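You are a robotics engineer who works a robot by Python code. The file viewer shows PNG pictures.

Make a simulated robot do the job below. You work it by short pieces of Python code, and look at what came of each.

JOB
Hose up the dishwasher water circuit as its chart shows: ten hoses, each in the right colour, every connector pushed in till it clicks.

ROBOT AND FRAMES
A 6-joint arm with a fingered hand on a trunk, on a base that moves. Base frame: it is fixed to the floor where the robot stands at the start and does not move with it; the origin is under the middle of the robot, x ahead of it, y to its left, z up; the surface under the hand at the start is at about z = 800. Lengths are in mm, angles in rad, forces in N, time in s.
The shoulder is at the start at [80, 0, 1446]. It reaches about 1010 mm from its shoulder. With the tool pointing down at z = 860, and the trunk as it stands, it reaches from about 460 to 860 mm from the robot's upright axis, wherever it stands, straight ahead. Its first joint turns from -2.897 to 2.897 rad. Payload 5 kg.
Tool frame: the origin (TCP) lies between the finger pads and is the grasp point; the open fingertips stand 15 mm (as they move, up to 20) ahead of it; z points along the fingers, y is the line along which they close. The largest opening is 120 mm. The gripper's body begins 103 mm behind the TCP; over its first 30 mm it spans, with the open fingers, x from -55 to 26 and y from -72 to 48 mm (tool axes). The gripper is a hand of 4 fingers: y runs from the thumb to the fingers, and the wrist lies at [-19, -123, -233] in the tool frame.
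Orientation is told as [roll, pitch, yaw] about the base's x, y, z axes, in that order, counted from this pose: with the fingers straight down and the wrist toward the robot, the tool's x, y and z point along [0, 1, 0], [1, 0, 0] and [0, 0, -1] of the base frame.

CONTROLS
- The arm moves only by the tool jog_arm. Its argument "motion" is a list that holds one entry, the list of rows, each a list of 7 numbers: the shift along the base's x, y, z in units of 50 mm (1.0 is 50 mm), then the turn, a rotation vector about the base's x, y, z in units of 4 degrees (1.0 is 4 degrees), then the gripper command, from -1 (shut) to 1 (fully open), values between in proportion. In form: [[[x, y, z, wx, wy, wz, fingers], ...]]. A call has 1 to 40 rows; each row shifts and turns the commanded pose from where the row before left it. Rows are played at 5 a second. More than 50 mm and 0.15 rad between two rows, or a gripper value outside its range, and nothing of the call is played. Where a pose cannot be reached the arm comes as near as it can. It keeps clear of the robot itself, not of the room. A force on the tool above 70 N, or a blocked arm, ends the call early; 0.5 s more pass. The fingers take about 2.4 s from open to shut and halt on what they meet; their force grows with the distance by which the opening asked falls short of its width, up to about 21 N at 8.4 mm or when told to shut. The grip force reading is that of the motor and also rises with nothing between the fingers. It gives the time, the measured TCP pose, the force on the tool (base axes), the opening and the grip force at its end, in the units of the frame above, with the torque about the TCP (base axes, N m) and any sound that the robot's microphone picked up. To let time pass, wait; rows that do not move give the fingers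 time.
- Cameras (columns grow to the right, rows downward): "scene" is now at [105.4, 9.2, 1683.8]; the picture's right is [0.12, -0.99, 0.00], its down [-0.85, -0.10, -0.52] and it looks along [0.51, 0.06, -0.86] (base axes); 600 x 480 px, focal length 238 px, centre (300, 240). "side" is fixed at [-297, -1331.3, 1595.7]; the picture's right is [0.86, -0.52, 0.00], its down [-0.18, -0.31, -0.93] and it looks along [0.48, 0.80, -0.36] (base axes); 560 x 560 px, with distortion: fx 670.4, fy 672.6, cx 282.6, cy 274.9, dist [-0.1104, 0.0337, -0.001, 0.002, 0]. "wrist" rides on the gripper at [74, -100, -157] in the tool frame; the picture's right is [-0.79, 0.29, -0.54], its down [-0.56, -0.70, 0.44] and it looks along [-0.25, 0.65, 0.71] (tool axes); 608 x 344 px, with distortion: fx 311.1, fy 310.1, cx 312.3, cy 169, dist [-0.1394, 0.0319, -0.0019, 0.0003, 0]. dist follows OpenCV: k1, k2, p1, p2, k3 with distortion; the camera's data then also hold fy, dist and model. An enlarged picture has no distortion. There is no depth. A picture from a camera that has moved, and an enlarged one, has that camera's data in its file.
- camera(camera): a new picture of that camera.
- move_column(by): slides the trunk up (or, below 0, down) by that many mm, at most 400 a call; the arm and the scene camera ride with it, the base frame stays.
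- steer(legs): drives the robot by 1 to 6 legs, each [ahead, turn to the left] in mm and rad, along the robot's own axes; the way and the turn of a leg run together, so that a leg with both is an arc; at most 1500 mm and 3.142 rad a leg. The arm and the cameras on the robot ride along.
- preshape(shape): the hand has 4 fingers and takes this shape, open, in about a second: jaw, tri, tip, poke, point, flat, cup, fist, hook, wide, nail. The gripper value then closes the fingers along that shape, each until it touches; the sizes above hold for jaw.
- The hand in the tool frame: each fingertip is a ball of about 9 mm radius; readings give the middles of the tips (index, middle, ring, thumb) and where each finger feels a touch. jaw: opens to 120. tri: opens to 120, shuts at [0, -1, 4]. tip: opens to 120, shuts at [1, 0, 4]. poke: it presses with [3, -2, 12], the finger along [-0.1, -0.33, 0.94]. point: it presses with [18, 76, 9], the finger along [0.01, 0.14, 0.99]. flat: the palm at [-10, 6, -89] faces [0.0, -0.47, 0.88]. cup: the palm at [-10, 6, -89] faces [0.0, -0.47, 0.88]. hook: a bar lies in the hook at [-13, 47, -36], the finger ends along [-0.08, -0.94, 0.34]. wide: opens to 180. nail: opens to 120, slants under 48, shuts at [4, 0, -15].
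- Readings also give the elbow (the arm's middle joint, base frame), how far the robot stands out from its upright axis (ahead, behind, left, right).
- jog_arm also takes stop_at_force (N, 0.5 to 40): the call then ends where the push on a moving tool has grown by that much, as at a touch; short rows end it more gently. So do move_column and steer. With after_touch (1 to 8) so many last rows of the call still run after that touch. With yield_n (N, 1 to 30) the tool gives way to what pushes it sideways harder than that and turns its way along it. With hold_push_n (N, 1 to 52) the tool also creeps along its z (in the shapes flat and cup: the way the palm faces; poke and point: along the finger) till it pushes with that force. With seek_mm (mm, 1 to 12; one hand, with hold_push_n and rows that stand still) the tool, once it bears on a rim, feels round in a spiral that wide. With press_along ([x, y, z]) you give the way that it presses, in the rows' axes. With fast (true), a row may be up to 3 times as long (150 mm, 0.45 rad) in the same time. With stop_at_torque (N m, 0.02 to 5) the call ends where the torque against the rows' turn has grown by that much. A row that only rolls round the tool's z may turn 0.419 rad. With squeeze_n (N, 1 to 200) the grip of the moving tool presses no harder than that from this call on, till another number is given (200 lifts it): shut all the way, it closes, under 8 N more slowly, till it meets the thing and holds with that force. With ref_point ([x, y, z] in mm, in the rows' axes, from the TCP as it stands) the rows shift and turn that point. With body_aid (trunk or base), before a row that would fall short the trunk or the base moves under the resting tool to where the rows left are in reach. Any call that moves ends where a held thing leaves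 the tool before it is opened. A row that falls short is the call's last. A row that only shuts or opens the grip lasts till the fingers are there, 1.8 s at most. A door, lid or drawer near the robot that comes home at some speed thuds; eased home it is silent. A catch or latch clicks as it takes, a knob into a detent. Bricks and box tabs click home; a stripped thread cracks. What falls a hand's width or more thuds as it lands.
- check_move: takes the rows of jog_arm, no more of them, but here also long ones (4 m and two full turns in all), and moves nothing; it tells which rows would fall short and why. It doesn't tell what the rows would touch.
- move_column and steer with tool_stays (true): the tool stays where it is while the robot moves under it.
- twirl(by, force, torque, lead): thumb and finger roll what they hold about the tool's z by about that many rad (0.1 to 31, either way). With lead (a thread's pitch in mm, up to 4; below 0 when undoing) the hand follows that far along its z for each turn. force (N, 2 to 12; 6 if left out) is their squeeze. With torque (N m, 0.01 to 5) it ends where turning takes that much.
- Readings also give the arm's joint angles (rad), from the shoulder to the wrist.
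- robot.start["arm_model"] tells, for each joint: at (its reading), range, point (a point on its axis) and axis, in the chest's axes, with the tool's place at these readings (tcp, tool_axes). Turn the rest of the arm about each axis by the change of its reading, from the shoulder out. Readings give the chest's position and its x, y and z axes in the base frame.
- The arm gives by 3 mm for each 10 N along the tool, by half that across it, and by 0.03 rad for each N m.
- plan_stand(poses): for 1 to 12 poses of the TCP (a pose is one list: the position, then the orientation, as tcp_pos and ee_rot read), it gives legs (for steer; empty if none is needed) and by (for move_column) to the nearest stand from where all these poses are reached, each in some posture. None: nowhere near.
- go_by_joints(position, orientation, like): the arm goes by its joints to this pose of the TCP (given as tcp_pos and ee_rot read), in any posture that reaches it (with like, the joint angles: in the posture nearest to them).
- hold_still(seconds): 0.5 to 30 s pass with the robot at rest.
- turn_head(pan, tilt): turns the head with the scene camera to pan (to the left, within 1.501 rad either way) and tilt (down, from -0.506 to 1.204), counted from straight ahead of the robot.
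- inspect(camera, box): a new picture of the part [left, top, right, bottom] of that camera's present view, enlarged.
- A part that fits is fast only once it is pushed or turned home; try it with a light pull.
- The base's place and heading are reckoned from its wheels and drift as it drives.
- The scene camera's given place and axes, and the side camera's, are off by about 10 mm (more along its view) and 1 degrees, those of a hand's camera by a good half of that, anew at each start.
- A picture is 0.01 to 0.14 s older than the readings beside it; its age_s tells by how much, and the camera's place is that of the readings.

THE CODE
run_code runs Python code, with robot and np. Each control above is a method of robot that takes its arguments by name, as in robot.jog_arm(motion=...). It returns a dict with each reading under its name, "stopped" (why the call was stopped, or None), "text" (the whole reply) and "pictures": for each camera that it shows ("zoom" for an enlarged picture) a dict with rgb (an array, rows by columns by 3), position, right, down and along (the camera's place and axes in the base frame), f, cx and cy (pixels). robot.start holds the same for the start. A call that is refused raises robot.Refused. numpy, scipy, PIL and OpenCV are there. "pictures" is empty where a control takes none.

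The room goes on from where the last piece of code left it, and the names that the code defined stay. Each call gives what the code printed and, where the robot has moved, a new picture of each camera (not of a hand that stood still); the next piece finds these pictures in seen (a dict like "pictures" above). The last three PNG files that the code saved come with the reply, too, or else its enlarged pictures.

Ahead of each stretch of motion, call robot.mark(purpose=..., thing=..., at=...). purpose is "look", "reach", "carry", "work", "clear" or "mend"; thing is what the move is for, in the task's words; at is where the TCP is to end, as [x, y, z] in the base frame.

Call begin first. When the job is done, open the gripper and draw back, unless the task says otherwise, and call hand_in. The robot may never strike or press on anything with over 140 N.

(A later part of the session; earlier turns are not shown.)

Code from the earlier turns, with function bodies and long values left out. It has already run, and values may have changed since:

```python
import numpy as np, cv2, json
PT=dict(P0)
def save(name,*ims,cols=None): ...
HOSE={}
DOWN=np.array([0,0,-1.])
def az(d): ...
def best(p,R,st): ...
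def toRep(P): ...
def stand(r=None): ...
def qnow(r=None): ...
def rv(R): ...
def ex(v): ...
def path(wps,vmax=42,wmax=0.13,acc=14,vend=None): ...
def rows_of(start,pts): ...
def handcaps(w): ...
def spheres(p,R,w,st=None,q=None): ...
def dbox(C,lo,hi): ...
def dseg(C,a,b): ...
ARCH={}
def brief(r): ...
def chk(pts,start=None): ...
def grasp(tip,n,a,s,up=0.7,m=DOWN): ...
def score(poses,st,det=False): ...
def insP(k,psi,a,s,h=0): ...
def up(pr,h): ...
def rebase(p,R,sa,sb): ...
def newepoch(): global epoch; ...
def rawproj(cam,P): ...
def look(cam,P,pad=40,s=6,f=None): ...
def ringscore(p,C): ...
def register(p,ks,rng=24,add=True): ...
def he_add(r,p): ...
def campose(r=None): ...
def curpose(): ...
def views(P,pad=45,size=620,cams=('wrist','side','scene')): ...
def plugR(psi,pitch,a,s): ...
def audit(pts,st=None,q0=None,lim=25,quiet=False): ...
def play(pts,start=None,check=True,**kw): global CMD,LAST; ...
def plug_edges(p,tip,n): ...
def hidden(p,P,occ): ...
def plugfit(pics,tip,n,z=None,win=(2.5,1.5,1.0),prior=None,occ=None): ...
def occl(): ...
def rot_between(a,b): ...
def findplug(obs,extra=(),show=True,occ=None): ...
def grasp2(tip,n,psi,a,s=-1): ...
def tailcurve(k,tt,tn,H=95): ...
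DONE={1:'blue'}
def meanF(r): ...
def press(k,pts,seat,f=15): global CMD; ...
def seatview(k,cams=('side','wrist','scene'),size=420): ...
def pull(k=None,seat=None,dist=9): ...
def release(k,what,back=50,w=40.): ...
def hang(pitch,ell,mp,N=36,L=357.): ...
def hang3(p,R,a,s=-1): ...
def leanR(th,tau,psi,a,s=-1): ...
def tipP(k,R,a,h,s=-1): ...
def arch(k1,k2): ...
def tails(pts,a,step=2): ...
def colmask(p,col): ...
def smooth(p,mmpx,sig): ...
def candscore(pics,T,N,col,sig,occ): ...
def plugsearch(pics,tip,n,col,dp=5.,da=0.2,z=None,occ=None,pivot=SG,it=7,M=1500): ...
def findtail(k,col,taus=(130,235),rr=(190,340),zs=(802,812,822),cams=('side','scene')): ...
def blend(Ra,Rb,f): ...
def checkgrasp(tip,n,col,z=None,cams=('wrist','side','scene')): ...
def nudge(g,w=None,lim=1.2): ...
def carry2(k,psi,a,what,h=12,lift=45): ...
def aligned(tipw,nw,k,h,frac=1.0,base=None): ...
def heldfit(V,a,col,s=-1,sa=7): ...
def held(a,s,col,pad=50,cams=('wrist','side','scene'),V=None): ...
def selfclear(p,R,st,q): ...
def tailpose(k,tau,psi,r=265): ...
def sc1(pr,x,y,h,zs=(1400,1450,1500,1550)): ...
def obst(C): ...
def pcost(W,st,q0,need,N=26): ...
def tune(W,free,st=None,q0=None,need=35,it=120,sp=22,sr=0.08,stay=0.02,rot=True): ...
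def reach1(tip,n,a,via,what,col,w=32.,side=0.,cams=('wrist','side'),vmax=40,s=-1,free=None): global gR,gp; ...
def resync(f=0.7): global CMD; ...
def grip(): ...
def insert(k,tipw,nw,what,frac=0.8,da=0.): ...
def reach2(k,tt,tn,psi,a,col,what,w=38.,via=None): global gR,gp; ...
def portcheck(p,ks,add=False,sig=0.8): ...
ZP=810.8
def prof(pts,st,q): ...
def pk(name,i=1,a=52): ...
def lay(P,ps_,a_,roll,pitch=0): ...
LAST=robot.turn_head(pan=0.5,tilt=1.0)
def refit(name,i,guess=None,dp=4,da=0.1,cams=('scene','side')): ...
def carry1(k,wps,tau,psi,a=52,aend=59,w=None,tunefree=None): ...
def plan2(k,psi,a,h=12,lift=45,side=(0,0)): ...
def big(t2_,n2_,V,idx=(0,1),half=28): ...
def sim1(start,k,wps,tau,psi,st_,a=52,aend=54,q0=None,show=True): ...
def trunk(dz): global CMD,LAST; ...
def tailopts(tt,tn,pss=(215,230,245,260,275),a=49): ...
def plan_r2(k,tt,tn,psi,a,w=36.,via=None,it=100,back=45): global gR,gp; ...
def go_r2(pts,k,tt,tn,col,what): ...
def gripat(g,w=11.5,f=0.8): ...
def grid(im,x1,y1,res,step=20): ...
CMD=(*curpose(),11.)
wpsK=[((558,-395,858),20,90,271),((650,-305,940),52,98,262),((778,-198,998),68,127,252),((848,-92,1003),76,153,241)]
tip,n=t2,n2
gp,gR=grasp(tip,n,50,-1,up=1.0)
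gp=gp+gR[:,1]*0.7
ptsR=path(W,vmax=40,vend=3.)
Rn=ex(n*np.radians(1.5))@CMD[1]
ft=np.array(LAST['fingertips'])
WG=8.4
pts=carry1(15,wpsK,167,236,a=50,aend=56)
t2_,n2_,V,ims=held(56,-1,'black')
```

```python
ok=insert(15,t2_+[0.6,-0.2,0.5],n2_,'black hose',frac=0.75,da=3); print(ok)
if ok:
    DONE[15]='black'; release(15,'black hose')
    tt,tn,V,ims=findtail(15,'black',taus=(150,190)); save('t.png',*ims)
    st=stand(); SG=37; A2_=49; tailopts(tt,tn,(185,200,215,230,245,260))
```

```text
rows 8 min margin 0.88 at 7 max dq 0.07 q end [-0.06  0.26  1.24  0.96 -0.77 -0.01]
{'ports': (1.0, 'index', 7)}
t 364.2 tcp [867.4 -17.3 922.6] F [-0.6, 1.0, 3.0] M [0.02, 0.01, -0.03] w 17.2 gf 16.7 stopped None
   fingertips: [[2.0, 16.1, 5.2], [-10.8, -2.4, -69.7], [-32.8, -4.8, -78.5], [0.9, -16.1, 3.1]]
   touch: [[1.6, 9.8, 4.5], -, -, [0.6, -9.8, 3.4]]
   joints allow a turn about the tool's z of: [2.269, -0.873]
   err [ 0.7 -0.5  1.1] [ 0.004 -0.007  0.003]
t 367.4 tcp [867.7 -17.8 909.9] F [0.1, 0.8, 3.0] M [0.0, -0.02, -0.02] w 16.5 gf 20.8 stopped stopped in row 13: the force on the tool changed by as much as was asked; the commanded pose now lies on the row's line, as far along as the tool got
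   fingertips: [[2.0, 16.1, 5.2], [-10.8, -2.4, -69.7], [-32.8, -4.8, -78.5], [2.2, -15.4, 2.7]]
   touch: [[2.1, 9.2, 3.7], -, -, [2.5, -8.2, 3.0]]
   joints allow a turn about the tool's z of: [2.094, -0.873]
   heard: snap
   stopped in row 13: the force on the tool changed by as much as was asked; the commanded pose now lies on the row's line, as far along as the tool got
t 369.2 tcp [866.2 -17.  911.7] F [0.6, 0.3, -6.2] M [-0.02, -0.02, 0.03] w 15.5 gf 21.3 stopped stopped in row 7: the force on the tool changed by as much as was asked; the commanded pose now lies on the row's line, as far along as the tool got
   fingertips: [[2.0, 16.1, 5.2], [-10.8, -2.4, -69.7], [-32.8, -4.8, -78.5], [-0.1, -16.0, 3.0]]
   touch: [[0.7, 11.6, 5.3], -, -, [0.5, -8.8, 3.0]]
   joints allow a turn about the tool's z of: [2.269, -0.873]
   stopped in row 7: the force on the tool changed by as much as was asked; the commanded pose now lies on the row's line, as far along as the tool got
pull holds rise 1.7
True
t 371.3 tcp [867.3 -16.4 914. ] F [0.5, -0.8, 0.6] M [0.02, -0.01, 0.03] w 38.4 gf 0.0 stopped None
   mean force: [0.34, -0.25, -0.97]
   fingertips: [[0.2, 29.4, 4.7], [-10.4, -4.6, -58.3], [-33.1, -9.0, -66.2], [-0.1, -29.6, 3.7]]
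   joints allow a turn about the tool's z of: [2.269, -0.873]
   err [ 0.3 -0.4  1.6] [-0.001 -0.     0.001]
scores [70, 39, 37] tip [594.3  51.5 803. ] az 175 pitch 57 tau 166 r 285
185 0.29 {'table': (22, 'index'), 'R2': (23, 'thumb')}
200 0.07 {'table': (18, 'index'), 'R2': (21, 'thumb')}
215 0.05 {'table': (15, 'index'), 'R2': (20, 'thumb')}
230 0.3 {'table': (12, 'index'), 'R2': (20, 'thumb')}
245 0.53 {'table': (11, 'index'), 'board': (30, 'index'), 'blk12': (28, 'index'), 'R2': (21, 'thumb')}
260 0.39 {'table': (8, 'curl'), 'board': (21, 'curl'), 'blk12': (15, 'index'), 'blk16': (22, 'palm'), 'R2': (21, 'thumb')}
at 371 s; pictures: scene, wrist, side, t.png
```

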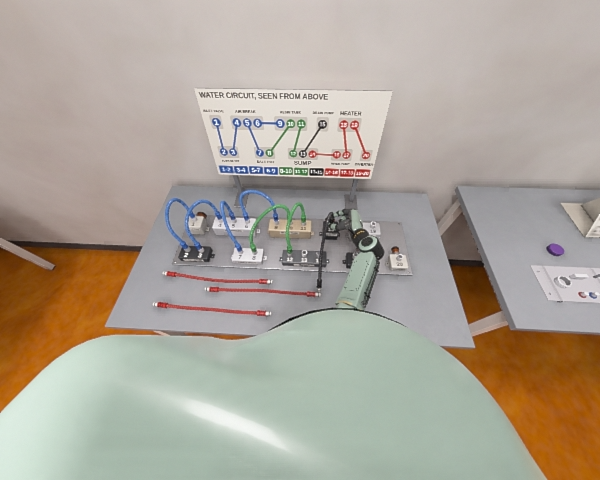

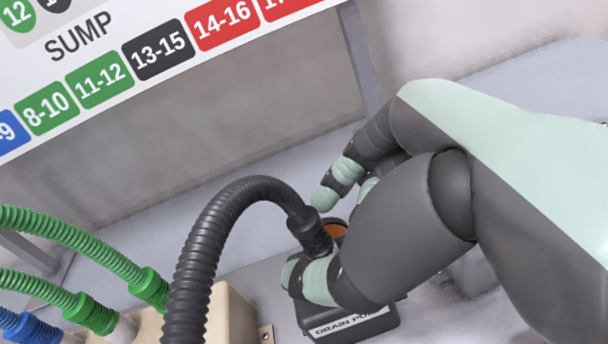

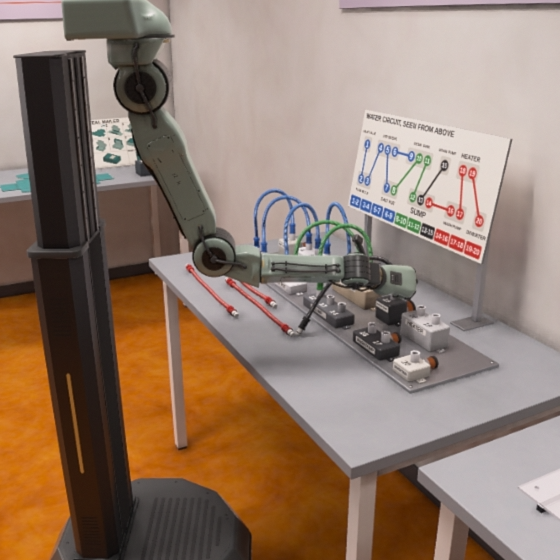

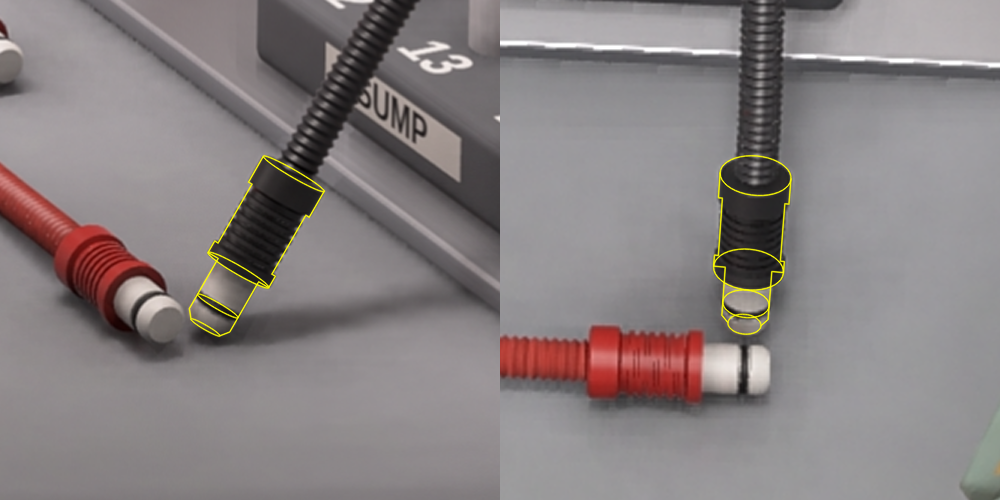

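```python
pts=plan_r2(15,tt,tn,246,A2_); qe=audit(pts,quiet=True)[2]; cur=ARCH.pop('cur')
for ps_ in (228,236,244):
    hp,hR=insP(13,ps_,A2_,-1,h=32); c=gp
    P2=path([(gp,gR,11.5),(c+[0,0,55]+(hp-c)*[.08,.08,0],blend(gR,hR,.2),11.5),((c+hp)/2*[1,1,0]+[0,0,hp[2]+8],blend(gR,hR,.6),11.5),(hp,hR,11.5),(hp-[0,0,34],hR,11.5)],vmax=22,wmax=.09,vend=4); audit(P2,q0=qe,lim=60)
ARCH['cur']=cur
```

```text
tune 9 -> 9 [[0.0, 0.0, 0.0]]
rows 17 min margin 0.36 at 9 max dq 0.18 q end [ 0.02 -0.06  1.7   0.52 -1.49  0.3 ]
{'table': (9.7, 'index', 16), 'board': (28.7, 'index', 16), 'blk12': (27.3, 'index', 16), 'blk15': (34.5, 'thumb', 0), 'blk16': (41.5, 'curl', 10), 'blk18': (34.7, 'curl', 0), 'ports': (19.7, 'index', 0), 'R2': (19.8, 'thumb', 16), 'cur': (12.2, 'index', 0)}
[[867.0, -17.0, 912.0], [850.0, -43.0, 950.0], [735.0, -60.0, 950.0], [619.0, 13.0, 866.0], [615.0, 46.0, 836.0]]
hose gap [12, 15, 29, 46, 50, 57, 61, 58, 53, 46, 38, 29, 21, 15, 13, 14, 14]
rows 14 min margin 0.50 at 1 max dq 0.14 q end [-0.34 -0.19  1.76  0.37 -0.59  0.65]
{'table': (22.8, 'index', 0), 'board': (39.5, 'curl', 0), 'blk12': (27.5, 'thumb', 13), 'blk16': (47.1, 'curl', 0), 'ports': (7.1, 'thumb', 13), 'R2': (26.2, 'thumb', 0), '11-12': (34.5, 'thumb', 10)}
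rows 14 min margin 0.49 at 1 max dq 0.13 q end [-0.25 -0.15  1.72  0.63 -0.71  0.32]
{'table': (22.8, 'index', 0), 'board': (39.4, 'curl', 0), 'blk12': (27.5, 'thumb', 13), 'blk16': (47.0, 'curl', 0), 'ports': (7.1, 'thumb', 13), 'R2': (26.2, 'thumb', 0), '11-12': (36.9, 'thumb', 10)}
rows 14 min margin 0.49 at 1 max dq 0.11 q end [-0.18 -0.09  1.67  0.79 -0.84  0.1 ]
{'table': (22.8, 'index', 0), 'board': (39.3, 'curl', 0), 'blk12': (27.5, 'thumb', 13), 'blk16': (46.8, 'curl', 0), 'ports': (7.1, 'thumb', 13), 'R2': (26.2, 'thumb', 0), '11-12': (39.4, 'thumb', 10)}
at 371 s; pictures: none, as the robot has not moved
```

```python
WG=11.5
t_,n_,g=go_r2(pts,15,tt,tn,'black','black hose')
```

```text
t 375.2 tcp [615.1  44.  836.4] F [0.3, -0.4, -1.0] M [0.01, -0.01, -0.01] w 35.8 gf 0.1 stopped None
   fingertips: [[0.9, 27.9, 5.2], [-10.6, -4.1, -56.3], [-32.5, -8.6, -65.3], [1.2, -29.0, 4.7]]
   joints allow a turn about the tool's z of: [1.047, -1.92]
   err [ 0.3 -1.6  0.8] [-0.004 -0.004  0.001]
moved [ 0.4  0.5 -0.2] [ 0.01  0.01 -0.01] grip point in tool [ 1.4 -1.2  5.8]
at 375 s; pictures: scene, wrist, side, t.png
```

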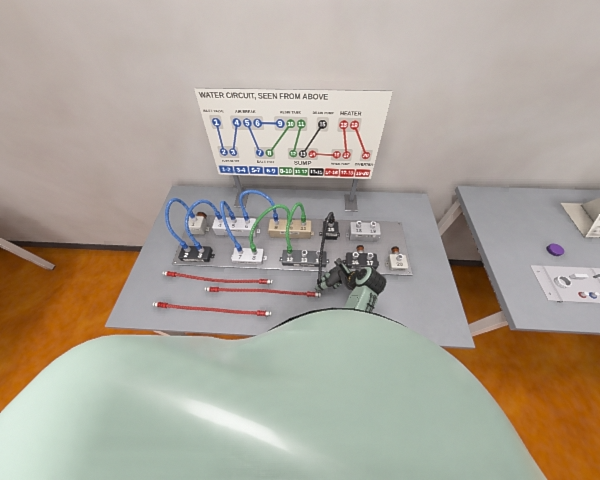

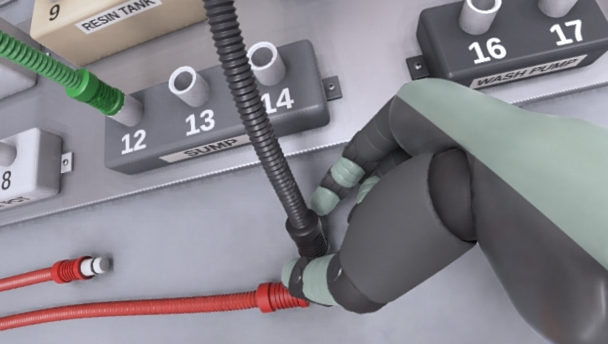

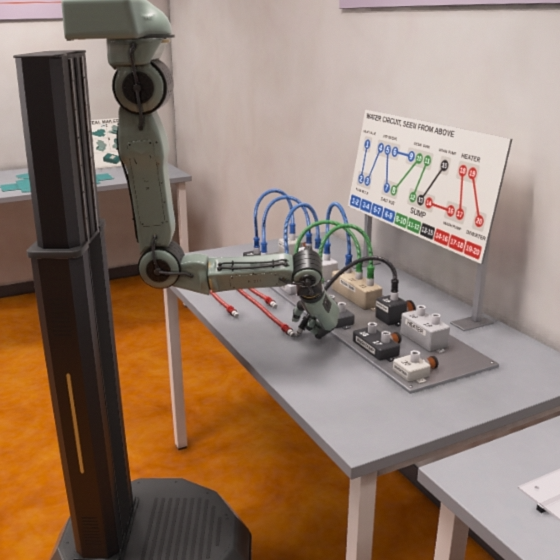

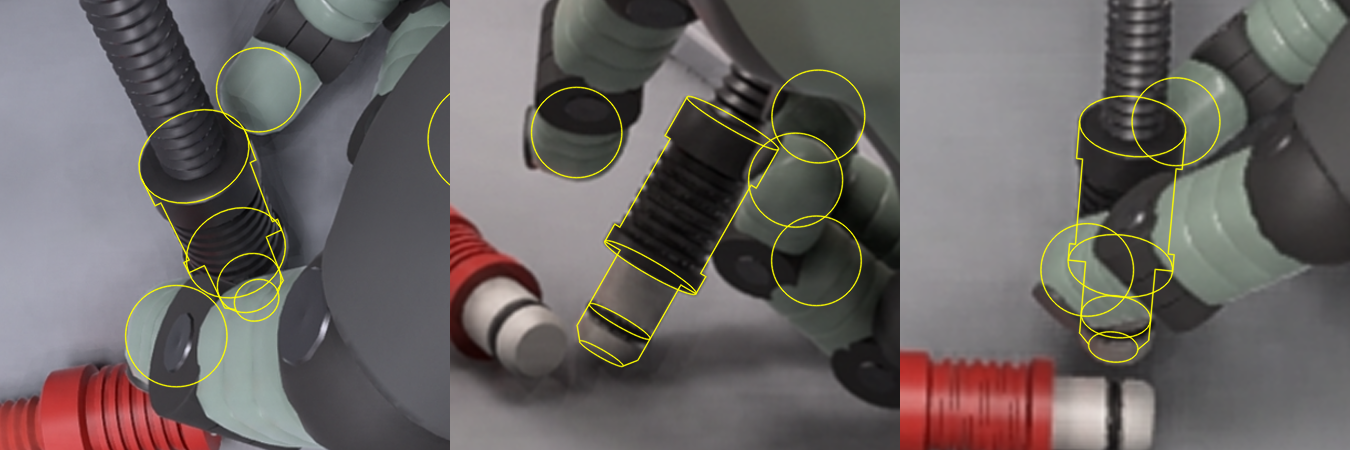

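```python
gripat(g,f=0.9)
if LAST['grip_force']>5 and LAST['gripper_width']>12.5:
    WG=8.4 if LAST['grip_force']<7 else 11.5
    carry2(13,236,A2_,'black hose',lift=55)
    t2_,n2_,V,ims=held(A2_,-1,'black'); save('t.png',*ims); print((t2_-PT[13]).round(1))
```

```text
t 376.1 tcp [614.2  45.4 835.4] F [-0.4, 0.0, 0.2] M [0.01, -0.03, 0.0] w 17.0 gf 13.7 stopped None
   fingertips: [[1.7, 16.7, 4.7], [-10.6, -4.1, -56.3], [-32.5, -8.6, -65.3], [0.1, -18.1, 4.6]]
   touch: [[1.3, 8.6, 3.9], -, -, [0.4, -10.3, 4.3]]
   joints allow a turn about the tool's z of: [1.047, -1.92]
   err [-0.5 -0.4  0. ] [-0.002 -0.003  0.001]
shear [ 1.6 34.8  0.1]
rows 13 min margin 0.50 at 1 max dq 0.13 q end [-0.25 -0.15  1.82  0.57 -0.79  0.41]
{'table': (22.4, 'index', 0), 'R2': (25.6, 'thumb', 0)}
t 379.2 tcp [737.3 103.8 918.9] F [0.1, 0.4, 0.0] M [-0.02, -0.03, 0.0] w 16.1 gf 11.3 stopped None
   fingertips: [[1.4, 14.4, 4.8], [-11.5, -1.8, -69.8], [-33.9, -5.5, -77.3], [0.1, -18.1, 3.0]]
   touch: [[0.4, 9.7, 4.4], -, -, [0.9, -10.2, 4.2]]
   joints allow a turn about the tool's z of: [1.92, -2.967]
   err [-0.6  1.5  1.9] [-0.001 -0.002  0.005]
cands [(np.float64(40.9), [0.0, 0.0, 0.0]), (np.float64(40.8), [-0.0, -0.1, 0.0]), (np.float64(40.7), [0.1, -0.0, 0.0]), (np.float64(14.0), [-1.6, -3.9, 1.1])]
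plug in tool [-27.9   0.1  26.7] [-0.765 -0.004  0.644] a=49.9 grip pt [0.4 0.2 2.9] world [738.4 105.  880.8] [-0.01  -0.011 -1.   ]
[-1.2  0.4 14.9]
at 379 s; pictures: scene, wrist, side, t.png
```

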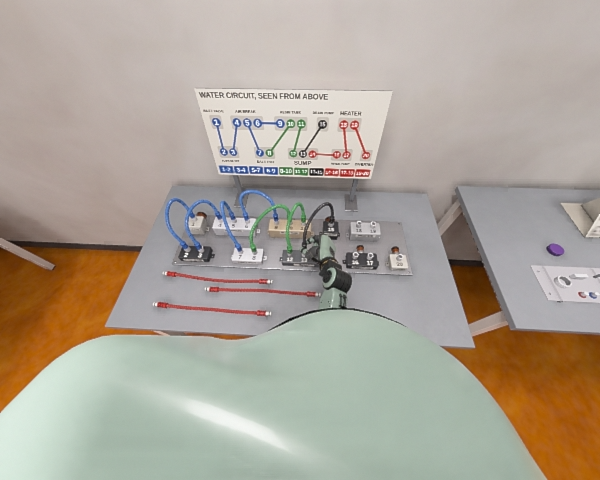

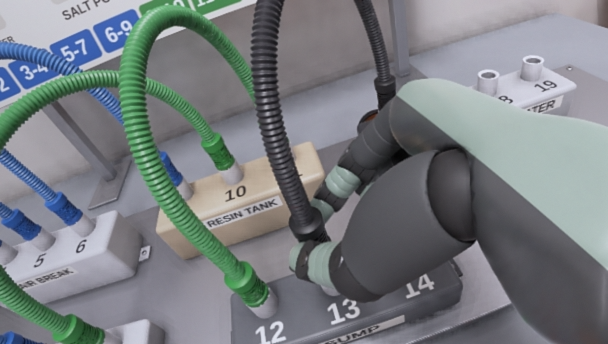

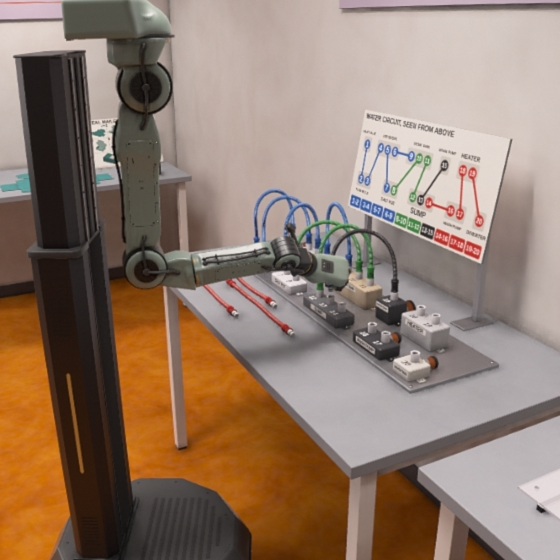

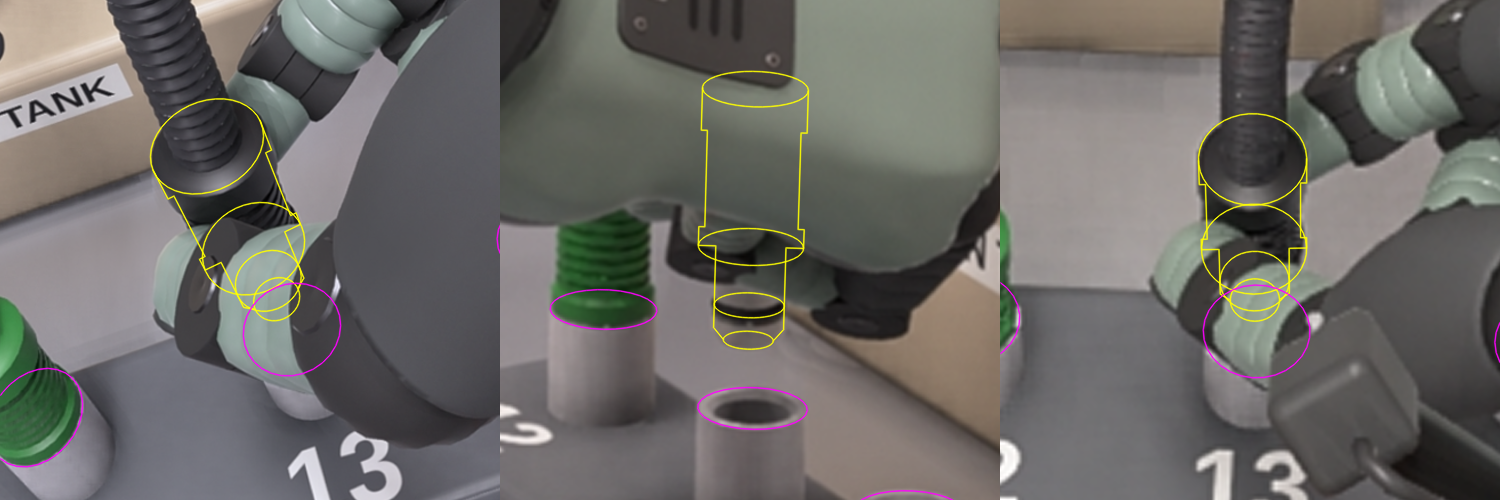

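```python
ok=insert(13,t2_,n2_,'black hose'); print(ok)
if ok:
    DONE[13]='black'; w1=release(13,'black hose'); ARCH['13-15']=arch(13,15)
    SG=36; ims=refit('R1',1)+refit('R2',1)+refit('R3',1); save('t.png',*ims)
```

```text
rows 8 min margin 0.75 at 0 max dq 0.05 q end [-0.25 -0.15  1.69  0.67 -0.69  0.28]
{'ports': (2.1, 'thumb', 7)}
t 381.1 tcp [738.8 101.9 896.1] F [-1.7, -0.2, 3.6] M [-0.01, -0.02, -0.01] w 16.3 gf 11.5 stopped None
   fingertips: [[1.4, 14.4, 4.8], [-11.5, -1.8, -69.8], [-33.9, -5.5, -77.3], [0.7, -18.4, 3.3]]
   touch: [[2.3, 9.1, 4.1], -, -, [1.1, -10.5, 3.5]]
   joints allow a turn about the tool's z of: [2.443, -2.967]
   err [ 0.4 -0.4  1.7] [0.001 0.006 0.002]
t 384.2 tcp [738.3 101.8 883.2] F [-0.6, -0.3, 3.5] M [0.01, -0.01, 0.03] w 15.2 gf 20.8 stopped stopped in row 13: the force on the tool changed by as much as was asked; the commanded pose now lies on the row's line, as far along as the tool got
   fingertips: [[1.8, 13.9, 3.5], [-11.5, -1.8, -69.8], [-33.3, -4.8, -77.1], [0.7, -18.4, 3.3]]
   touch: [[1.9, 8.8, 3.8], -, -, [1.3, -10.4, 4.0]]
   joints allow a turn about the tool's z of: [2.793, -2.967]
   heard: snap
   stopped in row 13: the force on the tool changed by as much as was asked; the commanded pose now lies on the row's line, as far along as the tool got
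t 385.8 tcp [739.2 103.1 886. ] F [-1.6, -0.7, -3.2] M [-0.03, 0.02, 0.0] w 14.8 gf 21.0 stopped stopped in row 6: the force on the tool changed by as much as was asked; the commanded pose now lies on the row's line, as far along as the tool got
   fingertips: [[1.8, 13.9, 3.5], [-11.5, -1.8, -69.8], [-33.3, -4.8, -77.1], [0.0, -17.1, 2.7]]
   touch: [[1.5, 9.2, 4.3], -, -, [-0.3, -10.7, 4.4]]
   joints allow a turn about the tool's z of: [2.793, -2.967]
   stopped in row 6: the force on the tool changed by as much as was asked; the commanded pose now lies on the row's line, as far along as the tool got
pull holds rise 2.5
True
t 387.5 tcp [737.7 102.7 886.3] F [0.0, -0.2, 0.4] M [0.02, 0.0, 0.01] w 40.8 gf 0.0 stopped None
   mean force: [-0.47, -0.16, -1.02]
   fingertips: [[-0.1, 28.3, 4.1], [-10.8, -3.6, -57.0], [-33.5, -8.6, -65.6], [-0.1, -30.3, 3.5]]
   joints allow a turn about the tool's z of: [2.793, -2.967]
   err [-0.2 -0.2  0.1] [ 0.002 -0.001 -0.   ]
R1 1 [636.1 237.9 810.8] az 266.4 moved [-1.2 -0.1  0. ]
R2 1 [576.7  45.9 810.8] az 265.4 moved [-1.3  0.6  0.6]
R3 1 [506.9 237.  810.8] az 265.9 moved [ 0.1 -0.1 -0. ]
at 388 s; pictures: scene, wrist, side, t.png
```

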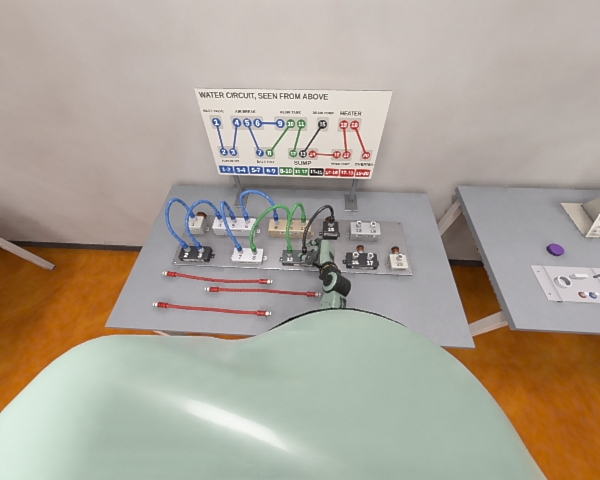

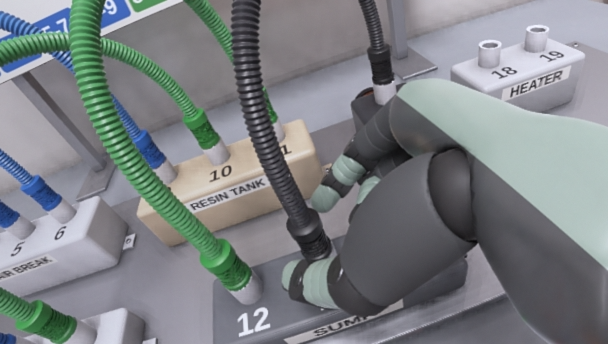

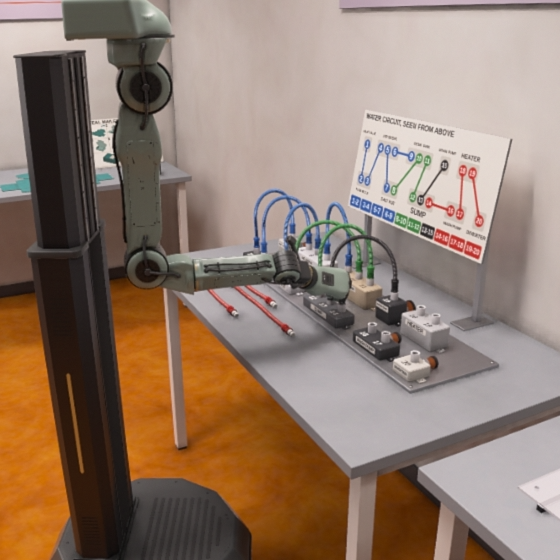

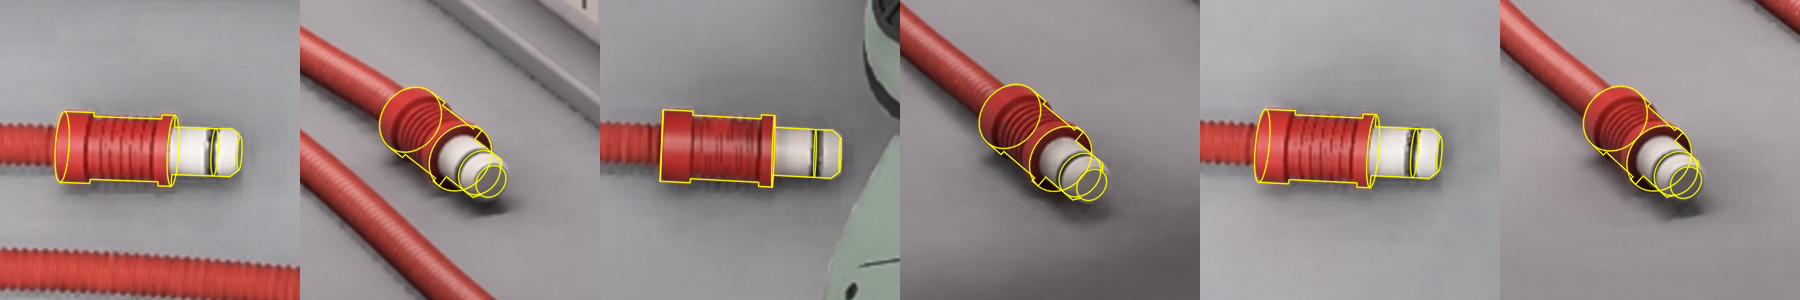

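```python
st=stand(); SG=37
def tp(k,tau,psi,r=290,a=49):
    n=az(tau+8)*np.cos(np.radians(56))+DOWN*np.sin(np.radians(56)); return grasp2(PT[k]*[1,1,0]+az(tau)*r+[0,0,803],n,psi,a)
def parts(pr,s_):
    m,q=best(*pr,s_)
    return None if q is None else (round(float(m),2),int(selfclear(*pr,s_,q)),round(float(q[4]),2))
for tau in (105,115,125,140):
    print(tau,tp(16,tau,200)[0].round(),[(ps_,parts(tp(16,tau,ps_),st)) for ps_ in (150,170,190,210,230,250)])
print([(ps_,parts(insP(14,ps_,49,-1),st)) for ps_ in (170,180,190,200,210)])
for ps_ in (170,180,190,200,210,220):
    p_,R_=insP(14,ps_,49,-1); C,r,nm=spheres(p_,R_,18,st,best(p_,R_,st)[1]); o=obst(C); A=arch(16,14)[:-4]; C2,r2,nm2=spheres(p_,R_,38)
    print(ps_,{k:(round(float((d-r).min())),nm[(d-r).argmin()]) for k,d in o.items() if (d-r).min()<45},'own',round((np.min([dseg(C,A[i],A[i+1]) for i in range(len(A)-1)],0)-r-7).min()),'open',round((obst(C2)['13-15']-r2).min()))
```

```text
105 [654. 154. 836.] [(150, (0.19, 79, -1.82)), (170, (0.53, 68, -1.48)), (190, (0.68, 22, -1.07)), (210, (0.75, -5, -0.78)), (230, (0.9, 16, -0.87)), (250, (0.85, 79, -1.16))]
115 [610. 138. 836.] [(150, (0.1, 79, -1.9)), (170, (0.43, 51, -1.57)), (190, (0.59, 0, -1.17)), (210, (0.65, -32, -0.91)), (230, (0.82, -9, -1.03)), (250, (0.72, 55, -1.29))]
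125 [570. 115. 837.] [(150, (0.04, 79, -1.96)), (170, (0.37, 33, -1.64)), (190, (0.51, -23, -1.25)), (210, (0.56, -56, -1.03)), (230, (0.73, -26, -1.19)), (250, (0.57, 39, -1.44))]
140 [518.  68. 837.] [(150, (0.01, 57, -2.0)), (170, (0.33, 3, -1.67)), (190, (0.44, -59, -1.29)), (210, (0.48, -80, -1.17)), (230, (0.62, -31, -1.39)), (250, (0.38, 36, -1.63))]
[(170, (0.53, 79, -1.29)), (180, (0.68, 68, -1.09)), (190, (0.81, 48, -0.87)), (200, (0.78, 34, -0.67)), (210, (0.77, 29, -0.55))]
170 {'blk12': (30, 'thumb'), 'ports': (9, 'thumb'), '13-15': (16, 'thumb')} own 63 open 10
180 {'blk12': (30, 'thumb'), 'ports': (9, 'thumb'), '13-15': (22, 'thumb')} own 60 open 15
190 {'blk12': (30, 'thumb'), 'ports': (9, 'thumb'), '13-15': (26, 'thumb')} own 57 open 17
200 {'blk12': (30, 'thumb'), 'ports': (9, 'thumb'), '13-15': (28, 'thumb')} own 54 open 20
210 {'blk12': (30, 'thumb'), 'ports': (9, 'thumb'), '13-15': (30, 'thumb')} own 52 open 24
220 {'blk12': (30, 'thumb'), 'ports': (9, 'thumb'), '13-15': (32, 'thumb')} own 48 open 28
at 388 s; pictures: none, as the robot has not moved
```

```python
SG=36; R2pts=ARCH.pop('R2')
tip,n=HOSE['R2'][1]; gp,gR=grasp(tip,n,50,-1,up=0.6); gp=gp+gR[:,1]*0.7
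c,R,_=CMD
W=[CMD,(c-R[:,2]*40+[0,0,6],R,38.),(np.array([650,85,915.]),blend(R,gR,.6),32.),(gp+[4,0,42]-n*4,gR,31.),(gp,gR,31.)]
W=tune(W,[2],it=120); ptsR=path(W,vmax=36,vend=3.); audit(ptsR,lim=60); print([np.round(x[0]).tolist() for x in W])
print([ (float(x[0]),x[1],x[2][4]) for x in prof(ptsR,stand(),qnow())[::2]])
for wpsR in ([((592,62,850),14,86,266),((635,-20,895),38,92,266),((668,-105,935),62,100,256),((705,-118,942),78,108,244)],
             [((592,62,850),14,86,266),((645,-20,895),38,92,262),((680,-105,935),62,100,248),((708,-116,942),78,108,238)]):
    pts=sim1((gp,gR,8.4),16,wpsR,112,236,stand(),a=50,aend=58,show=False)
    print([ (float(x[0]),x[1],x[2][4]) for x in prof(pts,stand(),best(gp,gR,stand())[1])[::2]])
```

```text
tune 35 -> 16 [[-3.0, -48.0, 17.0]]
rows 22 min margin 0.41 at 10 max dq 0.14 q end [-1.01 -0.25  1.76 -0.9  -1.29  0.48]
{'table': (1.6, 'thumb', 21), 'board': (56.6, 'index', 21), 'blk12': (36.7, 'thumb', 0), 'ports': (18.0, 'curl', 0), 'R3': (51.6, 'cam', 21), '11-12': (40.7, 'thumb', 0), '13-15': (12.3, 'thumb', 0)}
[[739.0, 103.0, 886.0], [722.0, 77.0, 918.0], [647.0, 37.0, 932.0], [585.0, 88.0, 856.0], [581.0, 84.0, 814.0]]
[(0.82, 56, -0.73), (0.67, 40, -0.9), (0.55, 38, -1.03), (0.47, 40, -1.12), (0.43, 41, -1.21), (0.41, 38, -1.28), (0.46, 38, -1.33), (0.56, 43, -1.37), (0.62, 48, -1.38), (0.67, 47, -1.33), (0.71, 47, -1.3)]
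rows 24 min margin 0.49 at 6 max dq 0.19 q end [ 0.3   0.06  1.5   1.09 -1.08 -0.24]
{'table': (5.8, 'thumb', 0), 'ports': (39.8, 'thumb', 23), 'column': (28.8, 'upper', 5)}
[(0.73, 43, -1.28), (0.62, 22, -1.19), (0.52, 5, -1.1), (0.49, 11, -1.1), (0.54, 43, -1.19), (0.62, 80, -1.3), (0.64, 80, -1.36), (0.63, 80, -1.38), (0.66, 80, -1.34), (0.74, 80, -1.27), (0.83, 80, -1.18), (0.91, 80, -1.1)]
rows 24 min margin 0.50 at 6 max dq 0.18 q end [ 0.3   0.06  1.5   1.09 -1.08 -0.24]
{'table': (5.7, 'thumb', 0), 'blk12': (48.6, 'index', 7), 'ports': (39.8, 'thumb', 23), 'column': (27.7, 'upper', 5)}
[(0.73, 43, -1.28), (0.62, 23, -1.19), (0.52, 5, -1.1), (0.5, 7, -1.05), (0.54, 32, -1.1), (0.61, 63, -1.17), (0.69, 80, -1.21), (0.78, 80, -1.22), (0.81, 80, -1.2), (0.85, 80, -1.16), (0.88, 80, -1.13), (0.92, 80, -1.09)]
at 388 s; pictures: none, as the robot has not moved
```

```python
wpsR=[((606,76,852),10,86,269),((655,15,895),30,93,270),((678,-85,933),58,100,256),((706,-116,943),77,109,242)]
pts=sim1((gp,gR,8.4),16,wpsR,113,236,stand(),a=50,aend=58,show=True)
print([ (float(x[0]),x[1],x[2][4]) for x in prof(pts,stand(),best(gp,gR,stand())[1])[::2]])
chk(ptsR+pts[:17])
```

```text
rows 24 min margin 0.53 at 6 max dq 0.17 q end [ 0.31  0.06  1.5   1.1  -1.08 -0.24]
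{'table': (8.0, 'thumb', 0), 'blk12': (38.7, 'index', 5), 'ports': (39.8, 'thumb', 23)}
0 [584.  84. 821.] tail [598. 260. 463.] R1 78
3 [618.  67. 864.] tail [627. 267. 530.] R1 39
6 [651.  24. 891.] tail [643. 244. 585.] board 36
9 [665. -23. 911.] tail [646. 213. 635.] board 30
12 [673. -68. 927.] tail [644. 179. 681.] board 30
15 [686. -99. 938.] tail [637. 155. 723.] board 34
18 [ 703. -115.  943.] tail [625. 137. 758.] board 45
21 [ 716. -109.  927.] tail [619. 139. 760.] board 48
23 [ 720. -104.  918.] tail [619. 142. 756.] board 48
[(0.72, 45, -1.29), (0.63, 40, -1.26), (0.55, 38, -1.19), (0.53, 47, -1.16), (0.56, 64, -1.2), (0.62, 80, -1.25), (0.71, 80, -1.29), (0.71, 80, -1.3), (0.73, 80, -1.28), (0.78, 80, -1.23), (0.85, 80, -1.16), (0.91, 80, -1.1)]
every row is in reach
fingertips at the last pose, as now bent (base frame): [[710.0, -114.0, 942.0], [655.0, -146.0, 976.0], [646.0, -166.0, 968.0], [655.0, -96.0, 930.0]]
at 388 s; pictures: scene, wrist, side
```

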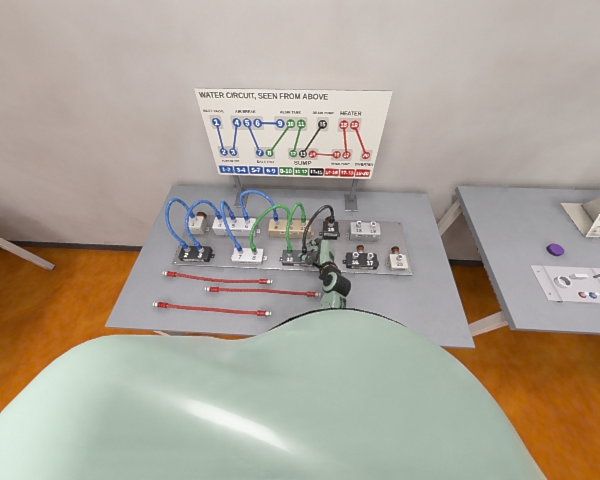

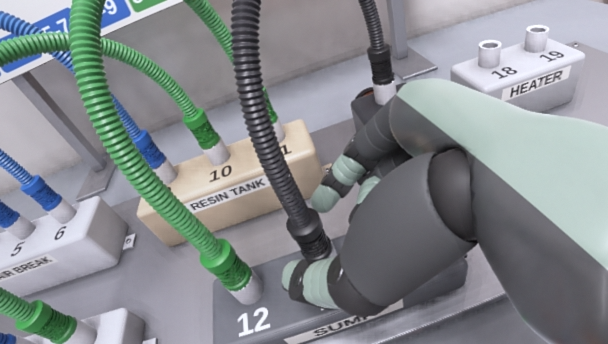

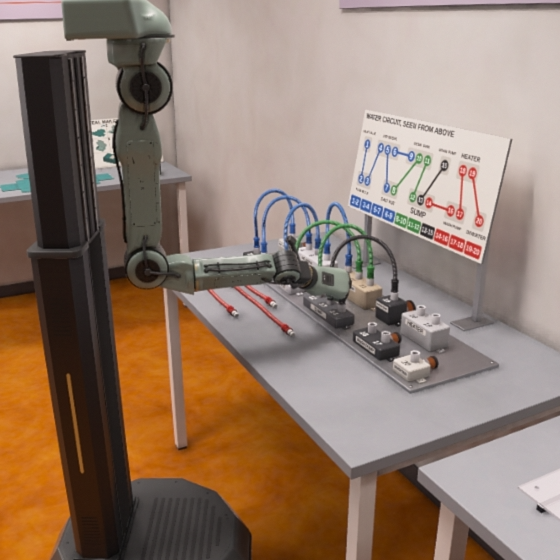

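```python
robot.mark(purpose='reach',thing='first red hose',at=toRep(gp).round().tolist())
play(ptsR+[ptsR[-1]]); resync()
t_,n_,g=checkgrasp(tip,n,'red',z=ZP,cams=('wrist','side'))
```

```text
t 392.5 tcp [581.2  83.  815.2] F [-0.8, 0.5, 0.6] M [-0.02, -0.02, -0.02] w 30.5 gf 0.1 stopped None
   fingertips: [[0.8, 24.9, 4.5], [-11.1, -4.1, -56.1], [-33.2, -7.6, -65.1], [-0.2, -25.8, 4.1]]
   touch: [[4.3, 27.3, 16.6], -, -, -]
   joints allow a turn about the tool's z of: [1.396, -2.269]
   err [-0.1 -0.9  0.7] [ 0.001 -0.     0.002]
moved [-0.3 -0.   0. ] [-0.01  0.   -0.02] grip point in tool [ 1.1 -0.7  4.1]
at 393 s; pictures: scene, wrist, side, t.png
```

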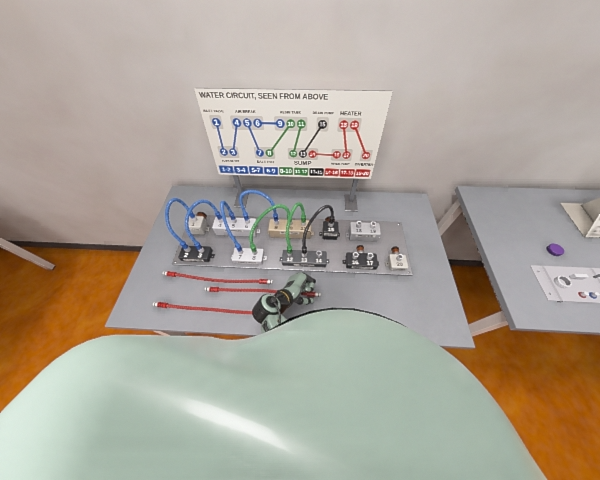

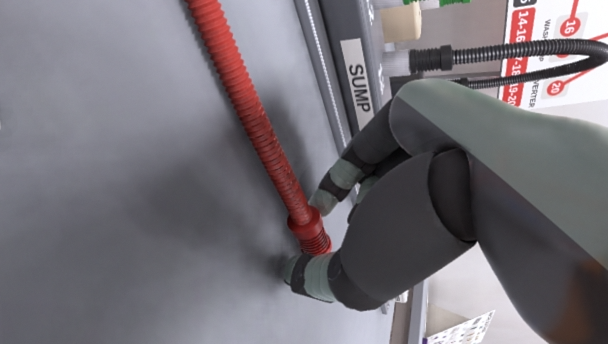

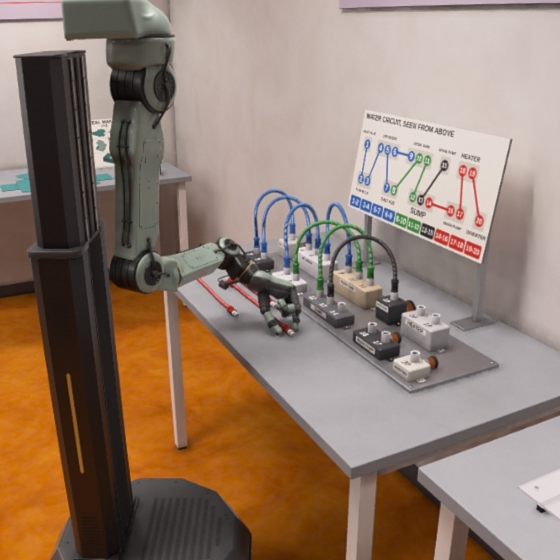

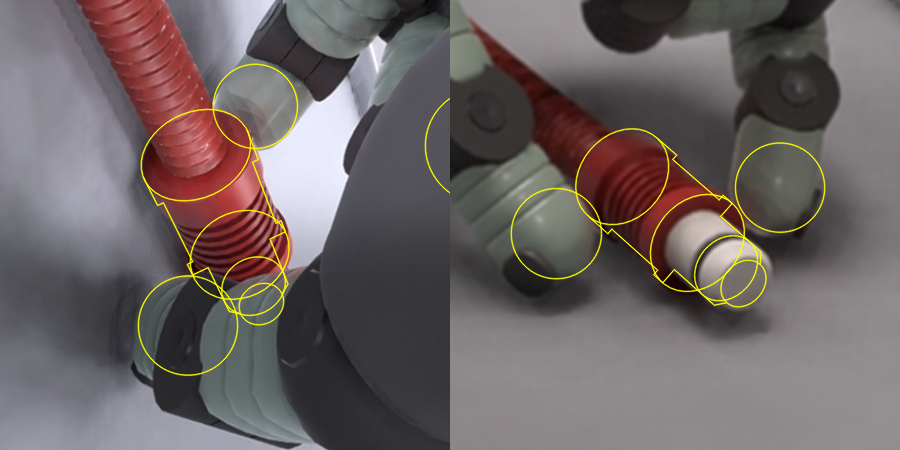

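```python
WG=11.5
Rn=ex(n*np.radians(1.8))@CMD[1]
play([(CMD[0]+[0,0,-1.4],Rn,WG)]*2,check=False); ft=np.array(LAST['fingertips']); print('shear',(ft[0]-ft[3]).round(1))
if LAST['grip_force']>5 and LAST['gripper_width']>12.5 and np.abs((ft[0]-ft[3])[[0,2]]).max()<4.5:
    WG=8.4
    pts=carry1(16,wpsR,113,236,a=50,aend=58)
    robot.mark(purpose='carry',thing='red hose connector to port 16',at=toRep(pts[-1][0]).round().tolist())
    play(pts+[pts[-1]]); resync()
    t2_,n2_,V,ims=held(58,-1,'red'); print((t2_-PT[16]).round(1)); big(t2_,n2_,V,idx=(0,1,2))
```

```text
t 393.4 tcp [580.3  84.6 815.5] F [0.6, -0.4, 4.2] M [-0.03, -0.07, 0.0] w 15.3 gf 9.3 stopped None
   fingertips: [[1.1, 17.2, 5.6], [-11.1, -4.1, -56.1], [-33.2, -7.6, -65.1], [-0.8, -18.0, 2.5]]
   touch: [[2.7, 15.1, 11.1], -, -, [0.0, -12.0, 6.8]]
   joints allow a turn about the tool's z of: [1.396, -2.269]
   err [0.6 0.5 1. ] [ 0.001 -0.002  0.002]
shear [ 1.9 35.2  3.1]
rows 25 min margin 0.53 at 6 max dq 0.16 q end [ 0.3   0.06  1.5   1.09 -1.08 -0.24]
{'table': (5.9, 'thumb', 0), 'blk12': (38.7, 'index', 6), 'ports': (39.8, 'thumb', 24)}
0 [584.  84. 819.] tail [598. 259. 461.] R1 80
3 [615.  70. 861.] tail [625. 267. 526.] R1 41
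6 [648.  30. 888.] tail [642. 247. 578.] board 38
9 [663. -15. 908.] tail [646. 218. 628.] board 31
12 [671. -60. 925.] tail [645. 185. 673.] board 30
15 [682. -93. 936.] tail [639. 160. 713.] board 33
18 [ 698. -113.  942.] tail [629. 140. 750.] board 41
21 [ 713. -112.  934.] tail [620. 136. 763.] board 49
24 [ 720. -104.  918.] tail [619. 142. 756.] board 48
t 399.1 tcp [ 718.7 -103.2  916. ] F [0.1, -0.6, 0.6] M [0.0, -0.04, -0.01] w 14.8 gf 6.7 stopped None
   fingertips: [[2.2, 15.3, 4.8], [-10.4, -4.5, -65.8], [-32.8, -6.1, -73.7], [0.1, -18.2, 3.4]]
   touch: [[0.9, 10.0, 5.0], -, -, [-0.2, -9.5, 3.9]]
   joints allow a turn about the tool's z of: [2.094, -1.222]
   err [-1.9  0.7 -1.7] [-0.006 -0.005  0.001]
cands [(np.float64(39.2), [0.0, 0.0, 0.0]), (np.float64(38.1), [3.2, 5.5, 0.1]), (np.float64(36.9), [1.0, 1.5, 3.9]), (np.float64(27.2), [6.5, 11.9, -1.7])]
plug in tool [-32.8   0.4  15.6] [-0.931  0.041  0.361] a=68.8 grip pt [ 0.7 -1.1  2.6] world [ 717.8 -110.7  880.7] [-0.026 -0.277 -0.96 ]
[-5.7 -5.8 14.8]
at 399 s; pictures: scene, wrist, side, t.png
```

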